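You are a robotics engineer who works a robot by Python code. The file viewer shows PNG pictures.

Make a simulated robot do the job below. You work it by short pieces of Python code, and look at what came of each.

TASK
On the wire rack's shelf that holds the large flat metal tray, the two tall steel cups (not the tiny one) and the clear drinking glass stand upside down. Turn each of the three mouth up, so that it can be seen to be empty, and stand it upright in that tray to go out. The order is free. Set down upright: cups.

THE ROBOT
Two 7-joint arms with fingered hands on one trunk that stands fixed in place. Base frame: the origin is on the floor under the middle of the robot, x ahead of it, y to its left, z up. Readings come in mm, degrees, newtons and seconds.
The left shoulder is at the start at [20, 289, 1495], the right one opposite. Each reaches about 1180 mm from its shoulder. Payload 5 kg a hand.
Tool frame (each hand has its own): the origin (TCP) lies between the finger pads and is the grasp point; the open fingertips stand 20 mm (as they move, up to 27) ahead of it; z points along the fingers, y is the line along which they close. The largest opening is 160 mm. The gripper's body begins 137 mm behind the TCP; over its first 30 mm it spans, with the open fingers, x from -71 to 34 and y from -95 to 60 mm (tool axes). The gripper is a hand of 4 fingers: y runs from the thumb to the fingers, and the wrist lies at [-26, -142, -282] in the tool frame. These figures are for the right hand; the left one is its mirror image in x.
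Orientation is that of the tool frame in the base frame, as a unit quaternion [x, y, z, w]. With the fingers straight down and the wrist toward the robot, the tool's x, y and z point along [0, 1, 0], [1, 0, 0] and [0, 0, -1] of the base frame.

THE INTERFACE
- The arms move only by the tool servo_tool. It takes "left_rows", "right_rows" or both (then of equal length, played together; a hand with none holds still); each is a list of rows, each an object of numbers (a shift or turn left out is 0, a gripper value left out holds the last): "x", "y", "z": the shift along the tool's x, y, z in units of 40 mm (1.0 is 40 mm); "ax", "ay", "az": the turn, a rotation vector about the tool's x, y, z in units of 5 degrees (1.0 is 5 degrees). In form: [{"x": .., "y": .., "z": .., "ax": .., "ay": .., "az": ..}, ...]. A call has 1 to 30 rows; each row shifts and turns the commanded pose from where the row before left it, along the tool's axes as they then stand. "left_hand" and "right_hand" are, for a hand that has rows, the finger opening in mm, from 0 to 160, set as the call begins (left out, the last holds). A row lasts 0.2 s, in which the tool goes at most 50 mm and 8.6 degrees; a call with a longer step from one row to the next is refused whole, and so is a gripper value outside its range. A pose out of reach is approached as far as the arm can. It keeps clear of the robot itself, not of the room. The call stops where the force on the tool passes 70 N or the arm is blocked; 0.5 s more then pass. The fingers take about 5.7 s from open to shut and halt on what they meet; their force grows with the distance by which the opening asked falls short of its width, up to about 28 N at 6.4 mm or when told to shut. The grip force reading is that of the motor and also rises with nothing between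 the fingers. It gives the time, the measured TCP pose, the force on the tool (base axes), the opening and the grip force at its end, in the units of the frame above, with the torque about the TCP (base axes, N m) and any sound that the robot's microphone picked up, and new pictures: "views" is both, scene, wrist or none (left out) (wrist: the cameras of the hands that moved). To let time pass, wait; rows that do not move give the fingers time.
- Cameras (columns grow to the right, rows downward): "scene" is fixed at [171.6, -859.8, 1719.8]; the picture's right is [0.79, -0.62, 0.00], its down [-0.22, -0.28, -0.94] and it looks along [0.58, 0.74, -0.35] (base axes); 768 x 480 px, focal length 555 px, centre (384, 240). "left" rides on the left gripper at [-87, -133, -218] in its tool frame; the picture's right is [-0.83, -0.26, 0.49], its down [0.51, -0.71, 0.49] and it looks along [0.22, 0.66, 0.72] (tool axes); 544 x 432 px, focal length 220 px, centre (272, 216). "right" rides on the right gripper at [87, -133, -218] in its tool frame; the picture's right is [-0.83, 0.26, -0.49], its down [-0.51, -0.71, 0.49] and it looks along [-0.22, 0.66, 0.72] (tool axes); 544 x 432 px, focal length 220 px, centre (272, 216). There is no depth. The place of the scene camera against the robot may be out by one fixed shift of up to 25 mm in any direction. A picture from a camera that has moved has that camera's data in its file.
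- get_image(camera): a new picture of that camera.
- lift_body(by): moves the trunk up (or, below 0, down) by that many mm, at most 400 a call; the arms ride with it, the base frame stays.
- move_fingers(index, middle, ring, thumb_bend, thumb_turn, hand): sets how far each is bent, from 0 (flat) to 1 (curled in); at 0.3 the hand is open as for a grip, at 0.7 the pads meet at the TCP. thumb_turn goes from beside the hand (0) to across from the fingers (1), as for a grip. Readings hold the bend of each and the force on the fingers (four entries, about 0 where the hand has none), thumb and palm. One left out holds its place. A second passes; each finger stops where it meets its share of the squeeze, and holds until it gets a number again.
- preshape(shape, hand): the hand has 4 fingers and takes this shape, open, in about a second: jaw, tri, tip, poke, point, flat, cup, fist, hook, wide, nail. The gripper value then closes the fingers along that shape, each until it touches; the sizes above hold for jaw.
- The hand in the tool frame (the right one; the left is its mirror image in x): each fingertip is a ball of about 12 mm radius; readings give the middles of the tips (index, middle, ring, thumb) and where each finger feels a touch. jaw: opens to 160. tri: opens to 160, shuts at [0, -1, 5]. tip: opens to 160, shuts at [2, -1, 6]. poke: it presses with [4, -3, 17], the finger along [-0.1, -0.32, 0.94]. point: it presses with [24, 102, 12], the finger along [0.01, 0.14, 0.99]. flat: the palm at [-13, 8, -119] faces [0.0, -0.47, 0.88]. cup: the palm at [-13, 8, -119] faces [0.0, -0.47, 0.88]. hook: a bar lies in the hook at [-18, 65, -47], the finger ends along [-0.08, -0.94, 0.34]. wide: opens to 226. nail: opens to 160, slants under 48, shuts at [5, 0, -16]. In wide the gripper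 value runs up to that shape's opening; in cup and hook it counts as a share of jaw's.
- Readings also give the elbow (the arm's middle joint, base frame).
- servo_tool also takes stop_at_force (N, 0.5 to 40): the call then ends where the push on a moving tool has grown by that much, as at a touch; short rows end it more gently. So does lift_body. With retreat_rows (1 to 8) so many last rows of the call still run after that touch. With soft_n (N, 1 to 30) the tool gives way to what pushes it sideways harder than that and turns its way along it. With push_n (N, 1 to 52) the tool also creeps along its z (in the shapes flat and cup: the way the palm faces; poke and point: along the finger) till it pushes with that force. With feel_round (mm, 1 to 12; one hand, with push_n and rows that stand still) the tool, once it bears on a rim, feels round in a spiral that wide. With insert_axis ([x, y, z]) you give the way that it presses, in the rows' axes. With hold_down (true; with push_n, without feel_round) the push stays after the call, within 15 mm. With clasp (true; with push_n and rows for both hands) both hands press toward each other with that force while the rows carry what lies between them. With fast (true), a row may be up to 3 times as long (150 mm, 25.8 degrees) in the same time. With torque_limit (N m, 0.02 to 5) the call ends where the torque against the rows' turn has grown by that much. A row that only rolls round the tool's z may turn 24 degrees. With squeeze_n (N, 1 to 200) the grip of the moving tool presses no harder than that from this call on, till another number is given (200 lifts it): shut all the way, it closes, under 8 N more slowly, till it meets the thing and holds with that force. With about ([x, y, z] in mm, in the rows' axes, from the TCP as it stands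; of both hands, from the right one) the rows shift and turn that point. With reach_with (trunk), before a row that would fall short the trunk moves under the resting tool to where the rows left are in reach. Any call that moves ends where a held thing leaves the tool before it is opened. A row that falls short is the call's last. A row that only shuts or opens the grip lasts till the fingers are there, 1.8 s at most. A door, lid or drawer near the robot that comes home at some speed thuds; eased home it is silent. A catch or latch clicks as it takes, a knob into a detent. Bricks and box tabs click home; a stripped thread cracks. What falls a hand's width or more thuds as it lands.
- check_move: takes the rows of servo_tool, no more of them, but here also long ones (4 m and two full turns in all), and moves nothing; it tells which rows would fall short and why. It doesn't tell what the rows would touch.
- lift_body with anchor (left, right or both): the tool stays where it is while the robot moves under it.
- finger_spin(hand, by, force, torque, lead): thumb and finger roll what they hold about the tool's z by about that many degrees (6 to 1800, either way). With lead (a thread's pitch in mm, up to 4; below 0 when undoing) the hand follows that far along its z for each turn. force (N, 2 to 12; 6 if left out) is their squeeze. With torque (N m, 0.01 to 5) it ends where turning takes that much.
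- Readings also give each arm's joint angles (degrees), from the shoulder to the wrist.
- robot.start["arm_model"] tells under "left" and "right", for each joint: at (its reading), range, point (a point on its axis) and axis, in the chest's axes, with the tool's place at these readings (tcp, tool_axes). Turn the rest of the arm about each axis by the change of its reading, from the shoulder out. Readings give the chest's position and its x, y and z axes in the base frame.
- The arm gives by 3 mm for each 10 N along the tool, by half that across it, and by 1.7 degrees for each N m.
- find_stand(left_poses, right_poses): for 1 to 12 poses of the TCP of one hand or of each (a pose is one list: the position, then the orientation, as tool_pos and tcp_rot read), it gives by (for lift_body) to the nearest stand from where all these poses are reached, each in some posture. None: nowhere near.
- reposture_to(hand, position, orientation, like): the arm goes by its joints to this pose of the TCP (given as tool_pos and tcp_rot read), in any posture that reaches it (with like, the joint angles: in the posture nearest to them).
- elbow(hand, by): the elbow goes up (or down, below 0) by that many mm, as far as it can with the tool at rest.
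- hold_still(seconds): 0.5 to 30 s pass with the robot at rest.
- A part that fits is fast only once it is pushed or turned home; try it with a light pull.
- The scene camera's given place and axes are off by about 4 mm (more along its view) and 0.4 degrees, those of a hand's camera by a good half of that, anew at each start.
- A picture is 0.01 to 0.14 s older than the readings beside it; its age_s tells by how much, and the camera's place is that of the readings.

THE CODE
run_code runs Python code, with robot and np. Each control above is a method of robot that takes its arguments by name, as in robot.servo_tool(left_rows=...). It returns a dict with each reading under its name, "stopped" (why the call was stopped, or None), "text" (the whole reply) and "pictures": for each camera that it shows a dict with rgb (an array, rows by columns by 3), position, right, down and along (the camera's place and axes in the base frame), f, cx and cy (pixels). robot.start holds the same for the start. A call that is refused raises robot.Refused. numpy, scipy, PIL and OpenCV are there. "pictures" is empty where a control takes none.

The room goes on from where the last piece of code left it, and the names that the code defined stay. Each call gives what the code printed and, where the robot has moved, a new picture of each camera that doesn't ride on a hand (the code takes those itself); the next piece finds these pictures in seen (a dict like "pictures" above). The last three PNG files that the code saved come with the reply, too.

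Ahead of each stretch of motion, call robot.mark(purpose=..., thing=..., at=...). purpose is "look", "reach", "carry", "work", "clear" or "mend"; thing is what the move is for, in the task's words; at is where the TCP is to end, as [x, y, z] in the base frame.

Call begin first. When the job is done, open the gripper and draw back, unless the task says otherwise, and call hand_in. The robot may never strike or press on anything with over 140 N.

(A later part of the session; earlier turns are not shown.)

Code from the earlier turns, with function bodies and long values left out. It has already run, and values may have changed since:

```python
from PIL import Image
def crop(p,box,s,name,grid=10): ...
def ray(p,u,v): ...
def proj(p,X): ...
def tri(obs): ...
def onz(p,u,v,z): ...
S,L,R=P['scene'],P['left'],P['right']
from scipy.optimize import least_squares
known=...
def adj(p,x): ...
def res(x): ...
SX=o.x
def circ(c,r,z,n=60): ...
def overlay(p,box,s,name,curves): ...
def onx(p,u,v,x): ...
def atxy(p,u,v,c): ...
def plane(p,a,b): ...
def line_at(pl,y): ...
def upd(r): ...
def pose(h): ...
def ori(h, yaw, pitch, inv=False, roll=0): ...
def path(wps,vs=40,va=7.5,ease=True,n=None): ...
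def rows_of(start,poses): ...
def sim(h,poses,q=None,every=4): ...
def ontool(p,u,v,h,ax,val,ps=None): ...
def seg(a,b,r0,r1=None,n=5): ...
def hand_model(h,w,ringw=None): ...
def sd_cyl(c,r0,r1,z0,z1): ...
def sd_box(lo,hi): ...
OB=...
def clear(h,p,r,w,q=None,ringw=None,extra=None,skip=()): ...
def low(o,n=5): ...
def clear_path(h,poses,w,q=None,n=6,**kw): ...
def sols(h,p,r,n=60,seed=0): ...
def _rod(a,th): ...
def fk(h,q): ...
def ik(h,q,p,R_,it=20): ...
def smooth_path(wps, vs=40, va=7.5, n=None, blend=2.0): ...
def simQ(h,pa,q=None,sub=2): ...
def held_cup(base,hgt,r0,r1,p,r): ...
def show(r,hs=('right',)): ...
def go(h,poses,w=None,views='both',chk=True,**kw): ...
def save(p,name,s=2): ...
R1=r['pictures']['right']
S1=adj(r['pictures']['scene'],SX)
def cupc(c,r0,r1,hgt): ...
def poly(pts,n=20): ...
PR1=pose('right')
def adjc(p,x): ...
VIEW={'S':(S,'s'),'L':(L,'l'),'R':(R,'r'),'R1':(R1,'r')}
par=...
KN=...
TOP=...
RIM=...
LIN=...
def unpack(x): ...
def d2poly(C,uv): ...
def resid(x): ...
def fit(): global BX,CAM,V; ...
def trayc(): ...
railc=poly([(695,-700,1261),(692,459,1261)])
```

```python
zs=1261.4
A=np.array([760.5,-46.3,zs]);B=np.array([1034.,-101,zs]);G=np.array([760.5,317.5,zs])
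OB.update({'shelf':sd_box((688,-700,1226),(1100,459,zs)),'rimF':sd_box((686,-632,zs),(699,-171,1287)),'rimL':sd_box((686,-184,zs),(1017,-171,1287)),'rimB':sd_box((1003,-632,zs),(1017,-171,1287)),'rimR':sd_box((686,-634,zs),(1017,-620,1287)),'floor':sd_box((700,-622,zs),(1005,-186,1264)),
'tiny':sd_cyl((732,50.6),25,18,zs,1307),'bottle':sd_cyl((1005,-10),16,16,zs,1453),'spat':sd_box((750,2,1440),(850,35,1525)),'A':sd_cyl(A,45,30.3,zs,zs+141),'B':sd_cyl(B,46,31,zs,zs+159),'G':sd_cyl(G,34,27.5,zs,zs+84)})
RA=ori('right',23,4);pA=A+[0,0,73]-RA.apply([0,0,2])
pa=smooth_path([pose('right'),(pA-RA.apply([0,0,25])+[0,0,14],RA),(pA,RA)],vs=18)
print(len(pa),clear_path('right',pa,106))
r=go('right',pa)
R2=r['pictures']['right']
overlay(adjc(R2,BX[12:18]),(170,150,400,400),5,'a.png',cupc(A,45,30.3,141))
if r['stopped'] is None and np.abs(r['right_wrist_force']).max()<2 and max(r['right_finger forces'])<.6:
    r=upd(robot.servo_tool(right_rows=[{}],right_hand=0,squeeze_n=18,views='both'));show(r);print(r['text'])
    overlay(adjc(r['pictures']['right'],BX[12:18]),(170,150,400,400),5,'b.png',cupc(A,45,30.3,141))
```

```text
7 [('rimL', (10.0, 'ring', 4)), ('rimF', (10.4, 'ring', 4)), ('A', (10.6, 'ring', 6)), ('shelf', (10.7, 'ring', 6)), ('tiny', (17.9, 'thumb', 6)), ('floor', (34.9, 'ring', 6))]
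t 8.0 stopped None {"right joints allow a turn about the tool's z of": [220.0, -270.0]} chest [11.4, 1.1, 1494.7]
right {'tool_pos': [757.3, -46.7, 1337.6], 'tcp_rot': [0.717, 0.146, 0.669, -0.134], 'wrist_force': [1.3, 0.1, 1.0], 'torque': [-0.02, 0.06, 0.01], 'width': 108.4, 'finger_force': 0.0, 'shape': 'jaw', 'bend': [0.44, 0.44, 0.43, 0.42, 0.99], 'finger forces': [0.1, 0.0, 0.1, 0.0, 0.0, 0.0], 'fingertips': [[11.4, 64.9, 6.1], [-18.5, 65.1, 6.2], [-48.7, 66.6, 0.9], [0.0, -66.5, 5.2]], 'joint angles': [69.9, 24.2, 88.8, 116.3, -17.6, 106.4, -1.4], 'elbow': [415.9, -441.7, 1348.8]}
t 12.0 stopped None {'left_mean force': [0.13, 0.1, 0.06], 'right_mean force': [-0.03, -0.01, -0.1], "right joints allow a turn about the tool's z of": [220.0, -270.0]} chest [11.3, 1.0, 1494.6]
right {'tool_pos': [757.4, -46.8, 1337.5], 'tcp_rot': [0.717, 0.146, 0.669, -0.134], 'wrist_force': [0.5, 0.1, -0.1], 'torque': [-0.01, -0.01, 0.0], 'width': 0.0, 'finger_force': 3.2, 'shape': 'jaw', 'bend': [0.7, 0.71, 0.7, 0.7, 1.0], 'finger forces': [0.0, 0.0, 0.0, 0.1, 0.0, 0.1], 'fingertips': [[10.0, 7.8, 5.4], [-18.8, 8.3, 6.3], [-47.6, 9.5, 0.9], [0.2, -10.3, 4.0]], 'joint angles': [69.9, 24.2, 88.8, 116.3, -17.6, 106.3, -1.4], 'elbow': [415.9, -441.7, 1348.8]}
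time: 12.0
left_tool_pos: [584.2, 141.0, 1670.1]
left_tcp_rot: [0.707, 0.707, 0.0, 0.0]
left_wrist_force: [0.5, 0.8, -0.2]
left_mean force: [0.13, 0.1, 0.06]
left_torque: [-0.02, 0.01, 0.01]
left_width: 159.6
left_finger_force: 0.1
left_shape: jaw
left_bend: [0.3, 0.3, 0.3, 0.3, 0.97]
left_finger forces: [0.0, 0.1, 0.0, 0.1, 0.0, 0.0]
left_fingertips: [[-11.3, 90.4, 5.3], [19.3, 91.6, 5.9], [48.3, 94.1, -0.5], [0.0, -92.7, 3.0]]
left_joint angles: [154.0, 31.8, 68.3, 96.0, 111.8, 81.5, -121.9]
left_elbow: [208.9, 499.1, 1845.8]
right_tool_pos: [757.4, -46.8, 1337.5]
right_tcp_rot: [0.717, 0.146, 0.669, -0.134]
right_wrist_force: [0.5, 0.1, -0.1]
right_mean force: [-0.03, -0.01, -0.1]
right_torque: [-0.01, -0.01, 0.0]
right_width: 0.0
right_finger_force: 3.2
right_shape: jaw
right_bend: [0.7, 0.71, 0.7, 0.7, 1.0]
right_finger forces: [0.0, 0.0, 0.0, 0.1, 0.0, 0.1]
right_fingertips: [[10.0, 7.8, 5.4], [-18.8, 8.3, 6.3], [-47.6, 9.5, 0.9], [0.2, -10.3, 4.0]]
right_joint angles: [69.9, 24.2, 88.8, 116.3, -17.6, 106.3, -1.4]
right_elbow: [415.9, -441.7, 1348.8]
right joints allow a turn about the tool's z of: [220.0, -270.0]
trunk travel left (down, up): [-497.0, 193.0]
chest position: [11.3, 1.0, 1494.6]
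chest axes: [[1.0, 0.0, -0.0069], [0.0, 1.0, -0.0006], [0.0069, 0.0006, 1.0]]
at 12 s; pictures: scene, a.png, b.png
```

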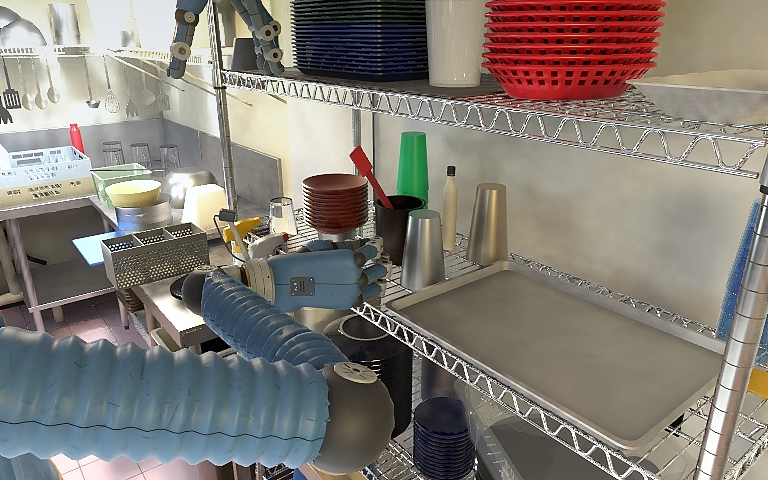

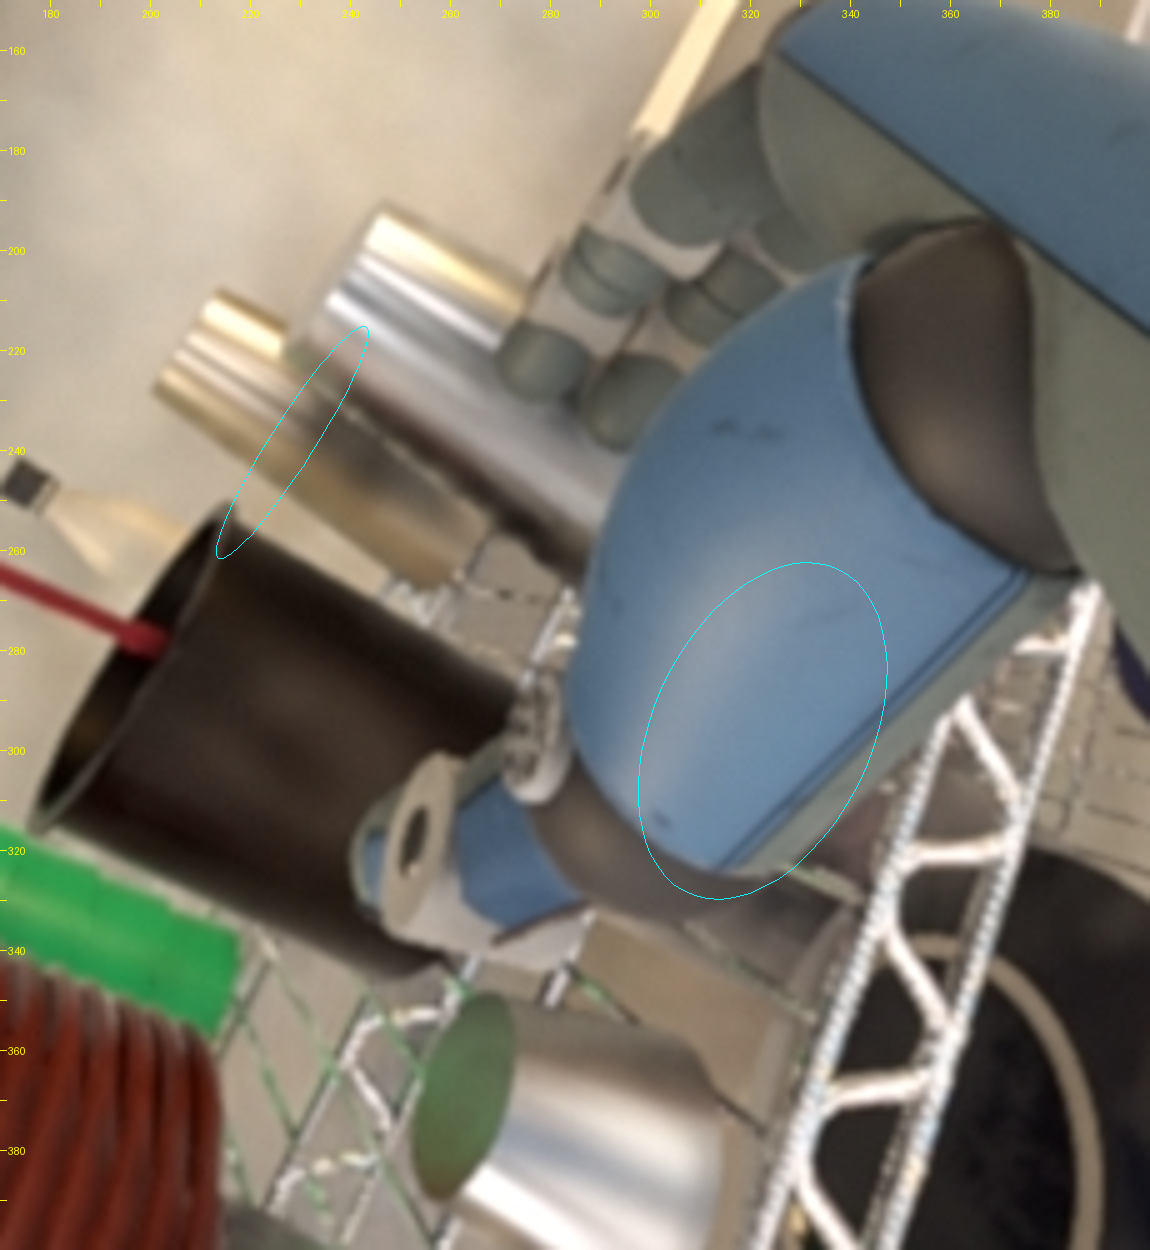

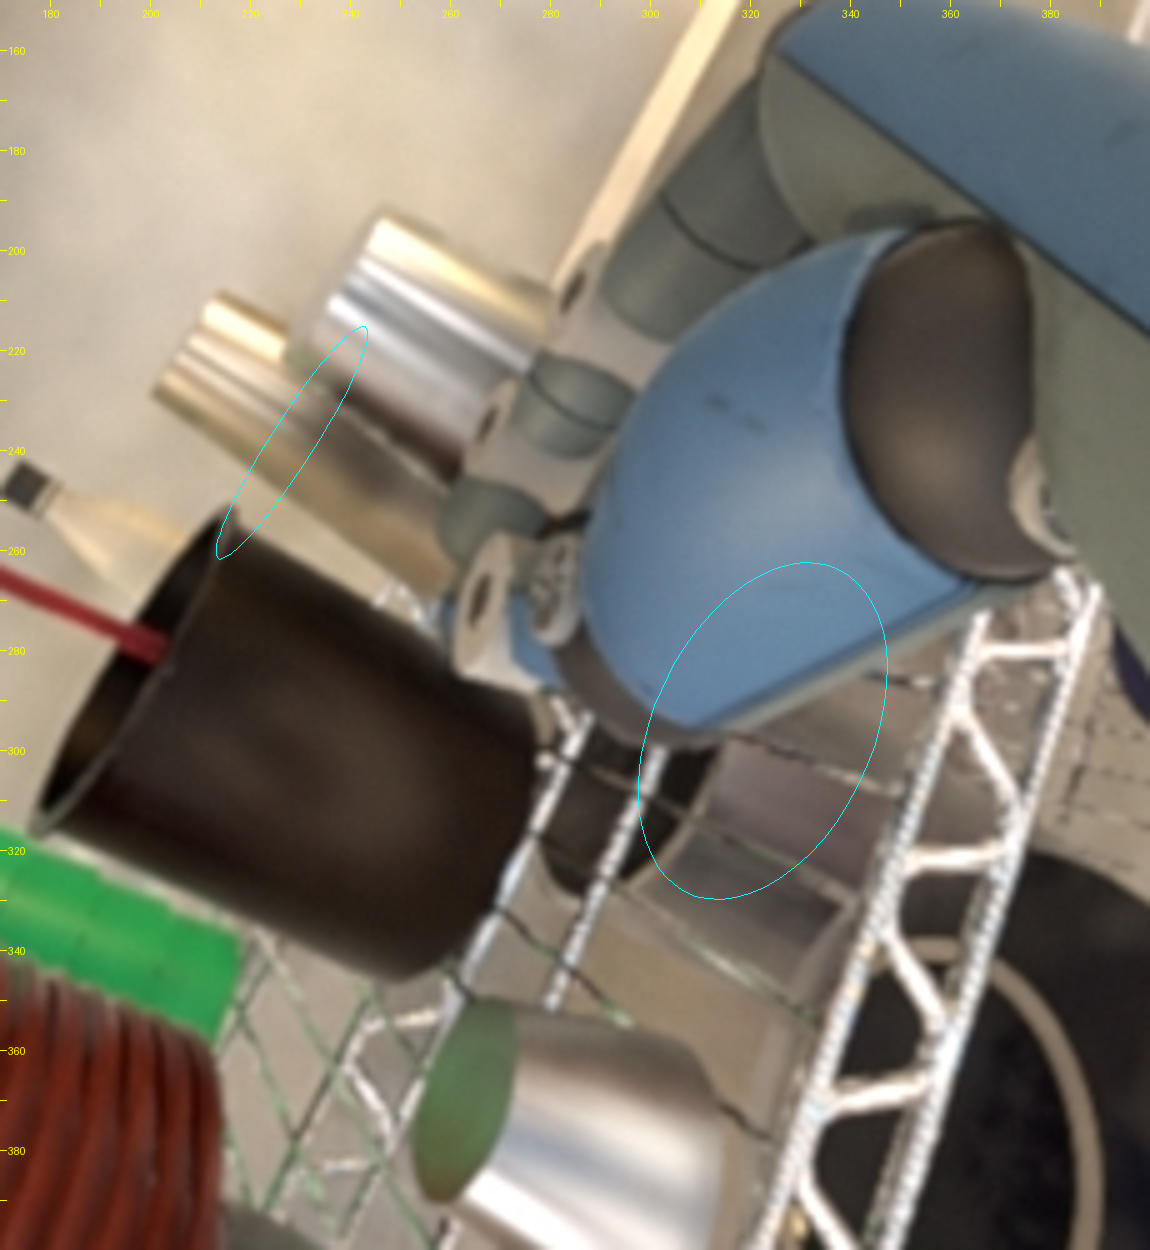

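```python
S2=adj(robot.get_image(camera='scene')['pictures']['scene'],BX[:6])
L2=adjc(robot.get_image(camera='left')['pictures']['left'],BX[6:12])
R2=adjc(robot.get_image(camera='right')['pictures']['right'],BX[12:18])
X,e=tri([(S2,424,214),(R2,237,206)]);print(X,e)
cur=cupc((X[0],X[1],zs),45,30.3,141)+cupc(B,46,30.4,158.5)+cupc((732,50.6,zs),25,18,45.5)+cupc((886.8,21,zs),49,54,122)+[trayc()]
overlay(S2,(300,120,540,330),6,'a.png',cur)
overlay(L2,(230,110,480,330),6,'b.png',cur)
overlay(R2,(0,0,544,432),3,'c.png',cur)
```

```text
[ 838.8 -107.  1402.8] [array([-0. , -0.5]), array([0.5, 0.2])]
at 12 s; pictures: a.png, b.png, c.png
```

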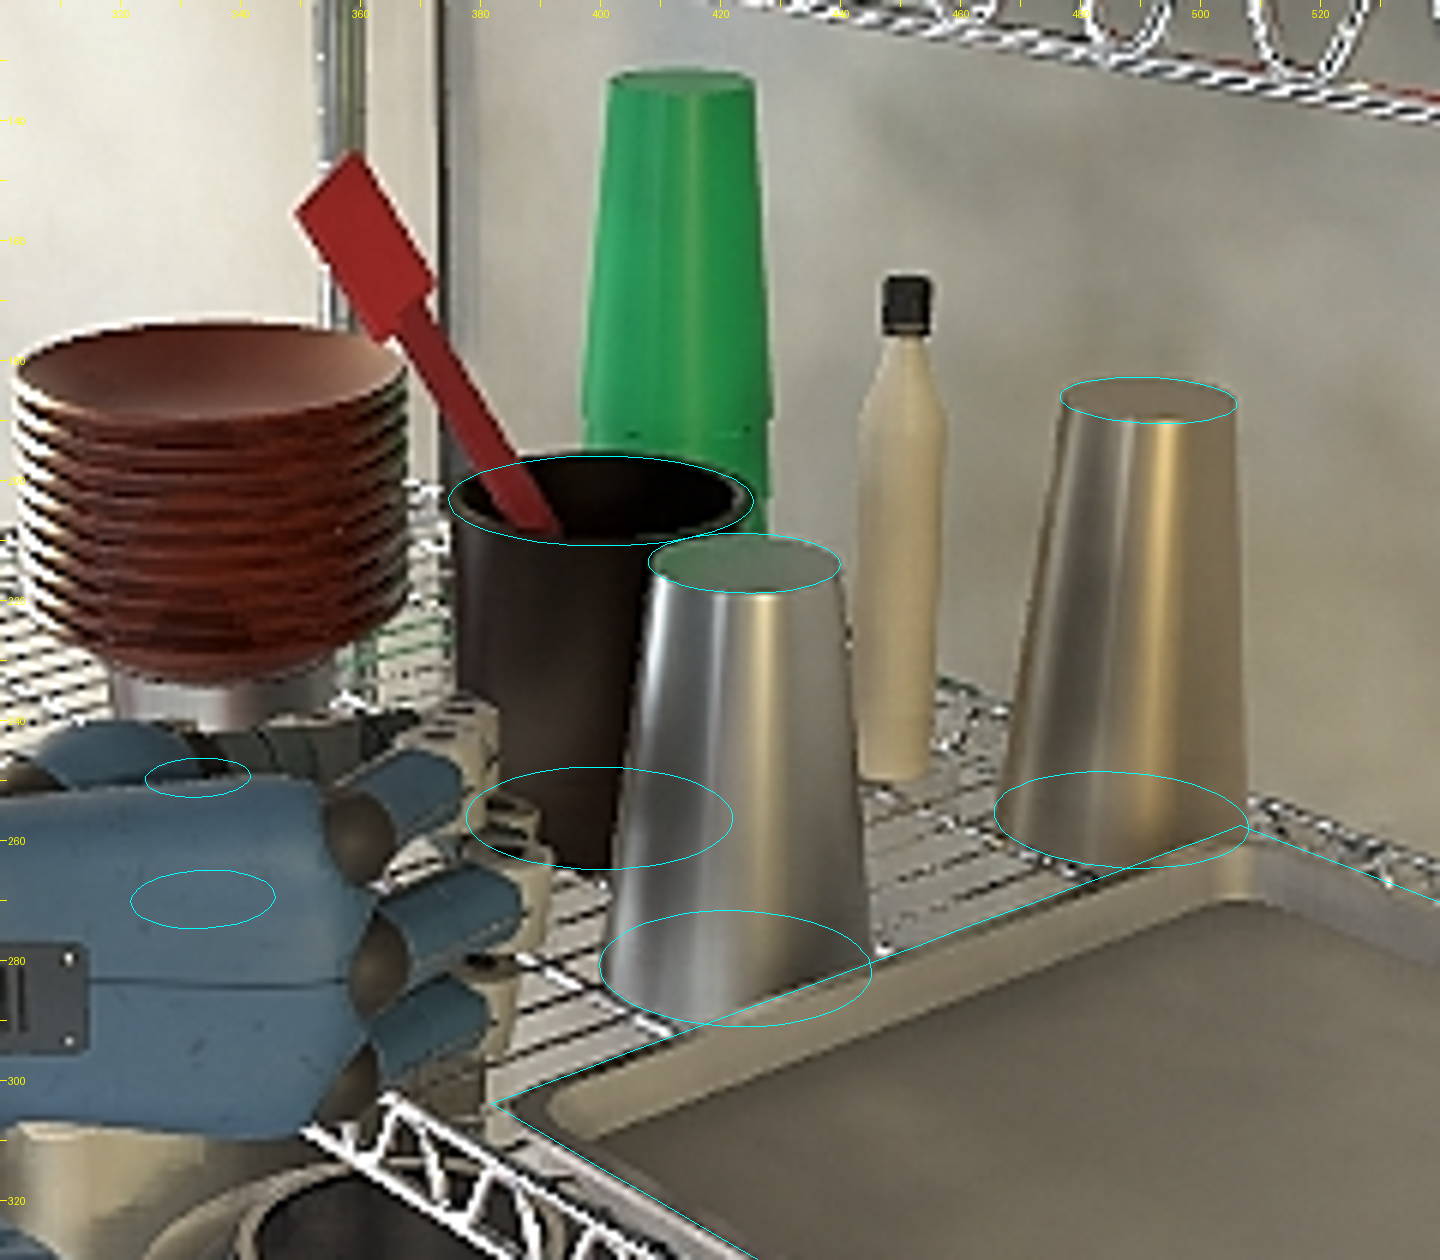

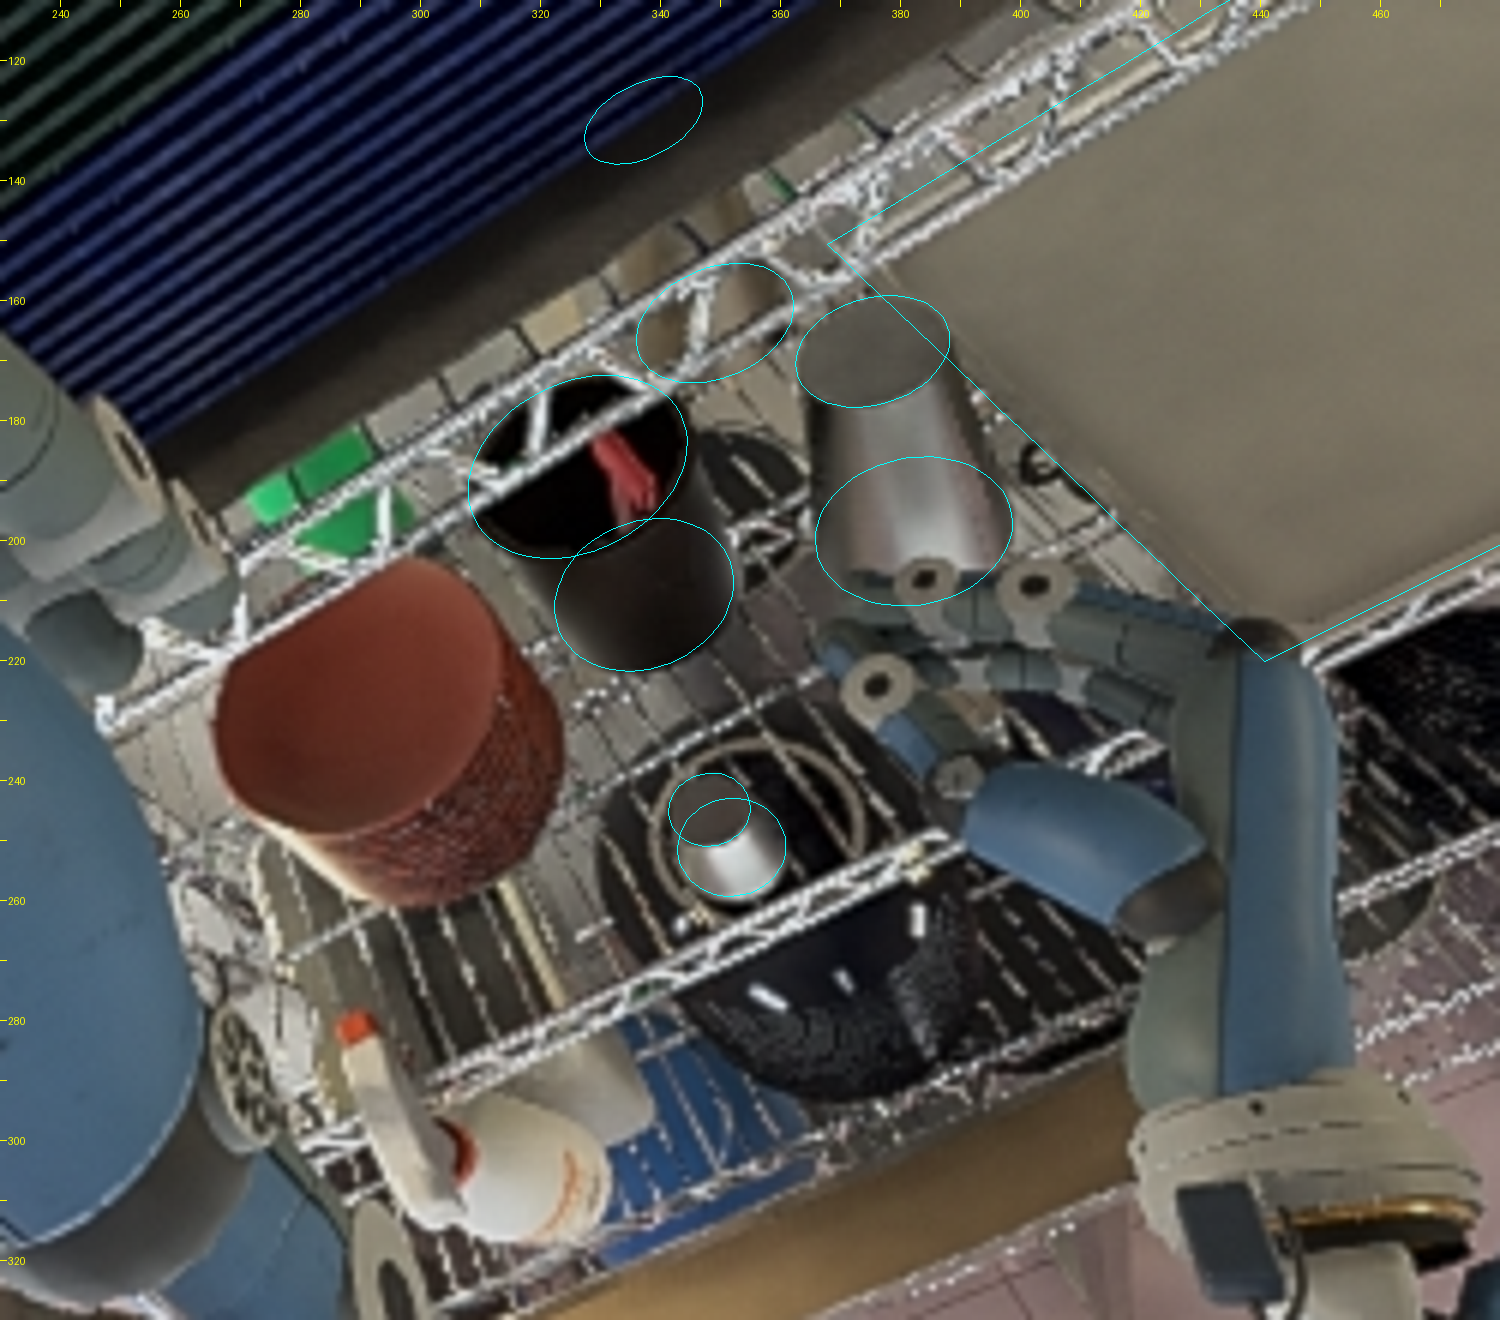

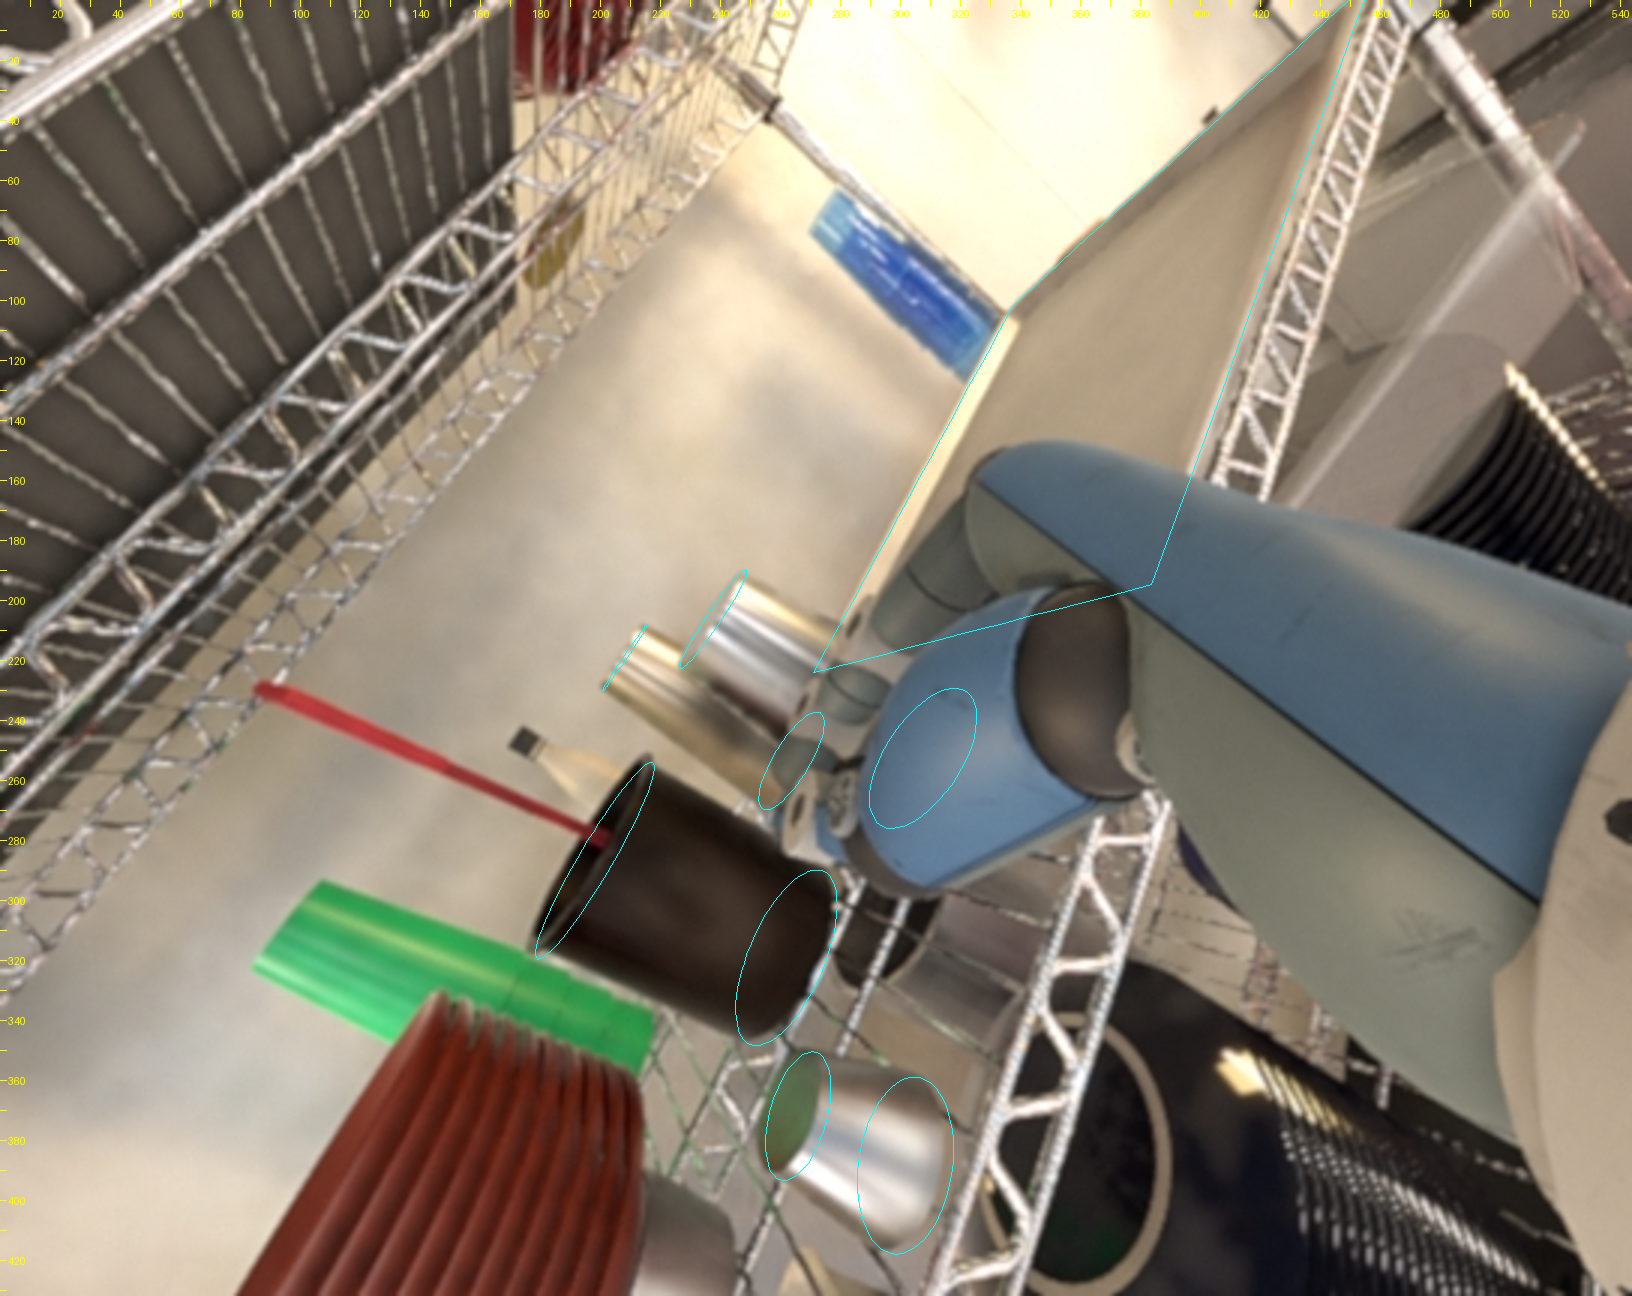

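```python
A=np.array([838.8,-107,zs]);OB['A']=sd_cyl(A,45,30.3,zs,zs+141)
OB['pot']=sd_cyl((887,21),50,54,zs,1386)
import functools
_hm=hand_model
hand_model=functools.lru_cache(200)(_hm)
def mn(h,p,r,w,skip=()):
    k,v=low(clear(h,p,r,w,skip=skip),1)[0];return v[0],k,v[1]
def study(h,c,H,name,inv,yaws,ths,hs,places):
    for th in ths:
        best=None
        for hh in hs:
            pk=max([(mn(h,c+[0,0,hh],ori(h,y,th,inv),100,(name,)),y) for y in yaws])
            pl=max([(mn(h,np.array([x,y,1264+H-hh]),ori(h,yw,-th,not inv),92,(name,)),(x,y,yw)) for x,y,yw in places])
            s=min(pk[0][0],pl[0][0])
            if best is None or s>best[0]:best=(s,th,hh,pk,pl)
        print(best)
front=[(742,-520,yw) for yw in(0,10,20,30)]
print('natural, yaw<=60');study('right',A,141,'A',False,(10,25,45,60),(0,6,12,18,24),range(60,100,2),front)
print('natural, yaw>60');study('right',A,141,'A',False,(75,90,105),(0,6,12,18,24),range(60,100,2),front)
print('natural corner');study('right',A,141,'A',False,(45,60,75),(6,12,18,24),range(60,100,2),[(742,-228,-45),(742,-228,-30),(742,-228,-15)])
print('inverted');study('right',A,141,'A',True,(-20,-10,0,10),(0,-5,-10,-14),range(40,90,2),[(950,-520,yw) for yw in(30,50)]+[(760,-520,0),(790,-520,0),(760,-520,20),(745,-520,20)])
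print('left natural');study('left',A,141,'A',False,(-20,-10,0),(0,5,10),range(60,100,2),[(742,-520,yw) for yw in(0,-10,-20)])
print('B');study('right',B,158.5,'B',False,(45,55,65),(6,12,18),range(70,110,2),front)
```

```text
natural, yaw<=60
(-7.0, 0, 96, ((-7.0, 'rimL', 'palm'), 10), ((-5.2, 'rimF', 'index'), (742, -520, 30)))
(-2.1, 6, 86, ((-2.1, 'rimF', 'palm'), 60), ((-1.1, 'rimF', 'index'), (742, -520, 10)))
(-2.9, 12, 82, ((-1.8, 'rimL', 'ring'), 60), ((-2.9, 'rimF', 'thumb'), (742, -520, 10)))
(-5.5, 18, 76, ((-4.9, 'rimL', 'ring'), 60), ((-5.5, 'rimF', 'index'), (742, -520, 0)))
(-8.6, 24, 70, ((-8.6, 'rimL', 'ring'), 60), ((-6.8, 'rimF', 'index'), (742, -520, 0)))
natural, yaw>60
(-1.1, 0, 90, ((-1.1, 'rimL', 'ring'), 105), ((0.7, 'rimF', 'thumb'), (742, -520, 30)))
(0.8, 6, 84, ((1.6, 'rimL', 'ring'), 105), ((0.8, 'rimF', 'index'), (742, -520, 10)))
(2.3, 12, 76, ((2.4, 'rimL', 'ring'), 105), ((2.3, 'rimF', 'thumb'), (742, -520, 10)))
(2.0, 18, 68, ((2.6, 'rimL', 'ring'), 105), ((2.0, 'rimF', 'index'), (742, -520, 0)))
(1.2, 24, 62, ((2.3, 'shelf', 'ring'), 105), ((1.2, 'rimF', 'index'), (742, -520, 0)))
natural corner
(0.5, 6, 86, ((0.5, 'rimL', 'ring'), 75), ((2.1, 'rimL', 'index'), (742, -228, -30)))
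(1.1, 12, 82, ((1.1, 'rimL', 'ring'), 75), ((1.7, 'rimL', 'index'), (742, -228, -30)))
(0.3, 18, 78, ((0.4, 'rimL', 'ring'), 75), ((0.3, 'rimL', 'index'), (742, -228, -30)))
(-1.7, 24, 72, ((-1.7, 'rimL', 'ring'), 75), ((-1.3, 'rimL', 'index'), (742, -228, -30)))
inverted
(4.3, 0, 48, ((4.3, 'rimL', 'thumb'), -10), ((5.0, 'rimF', 'ring'), (760, -520, 0)))
(4.0, -5, 56, ((4.0, 'shelf', 'palm'), -10), ((4.8, 'rimF', 'ring'), (790, -520, 0)))
(0.1, -10, 68, ((1.7, 'shelf', 'palm'), -10), ((0.1, 'rimF', 'ring'), (790, -520, 0)))
(-2.5, -14, 76, ((-1.6, 'shelf', 'palm'), -10), ((-2.5, 'rimF', 'ring'), (790, -520, 0)))
left natural
(4.4, 0, 86, ((4.7, 'pot', 'middle'), -10), ((4.4, 'rimF', 'index'), (742, -520, -10)))
(5.9, 5, 74, ((5.9, 'shelf', 'palm'), -10), ((11.7, 'rimF', 'index'), (742, -520, -10)))
(6.7, 10, 70, ((6.7, 'pot', 'middle'), -10), ((10.5, 'rimF', 'thumb'), (742, -520, -10)))
B
(3.3, 6, 86, ((3.3, 'wall', 'index'), 55), ((16.2, 'rimF', 'index'), (742, -520, 10)))
(2.8, 12, 72, ((2.8, 'wall', 'index'), 55), ((22.4, 'rimF', 'thumb'), (742, -520, 10)))
(2.4, 18, 70, ((2.4, 'wall', 'index'), 55), ((17.2, 'rimF', 'index'), (742, -520, 0)))
at 12 s; pictures: none, as the robot has not moved
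```

```python
def hand_overlay(p,box,s,name,h,ps,w,parts=None):
    im=crop(p,box,s,name);M,nm=hand_model(h,w);X=ps[1].apply(M[:,:3])+ps[0]
    import cv2
    arr=np.array(im)
    cols={'index':(255,0,0),'middle':(0,255,0),'ring':(255,255,0),'thumb':(255,0,255),'palm':(0,255,255),'wrist':(255,128,0),'cam':(255,255,255)}
    for k,c in cols.items():
        m=np.zeros(arr.shape[:2],np.uint8)
        for x,r in zip(X[nm==k],M[nm==k,3]):
            z=(x-p['position'])@p['along']
            if z<60:continue
            uv=(proj(p,x)-box[:2])*s;cv2.circle(m,(int(uv[0]),int(uv[1])),int(r*p['f']/z*s),255,-1)
        cs,_=cv2.findContours(m,cv2.RETR_EXTERNAL,cv2.CHAIN_APPROX_NONE);cv2.drawContours(arr,cs,-1,c,1)
    Image.fromarray(arr).save(name)
PR2=pose('right')
S1c=dict(CAM['S']);S1c['rgb']=S1['rgb']
hand_overlay(S1c,(130,180,410,350),5,'a.png','right',PR1,108)
hand_overlay(S2,(130,180,410,350),5,'b.png','right',PR2,0)
hand_overlay(L2,(340,180,544,400),5,'c.png','right',PR2,0)
```

```text
at 12 s; pictures: a.png, b.png, c.png
```

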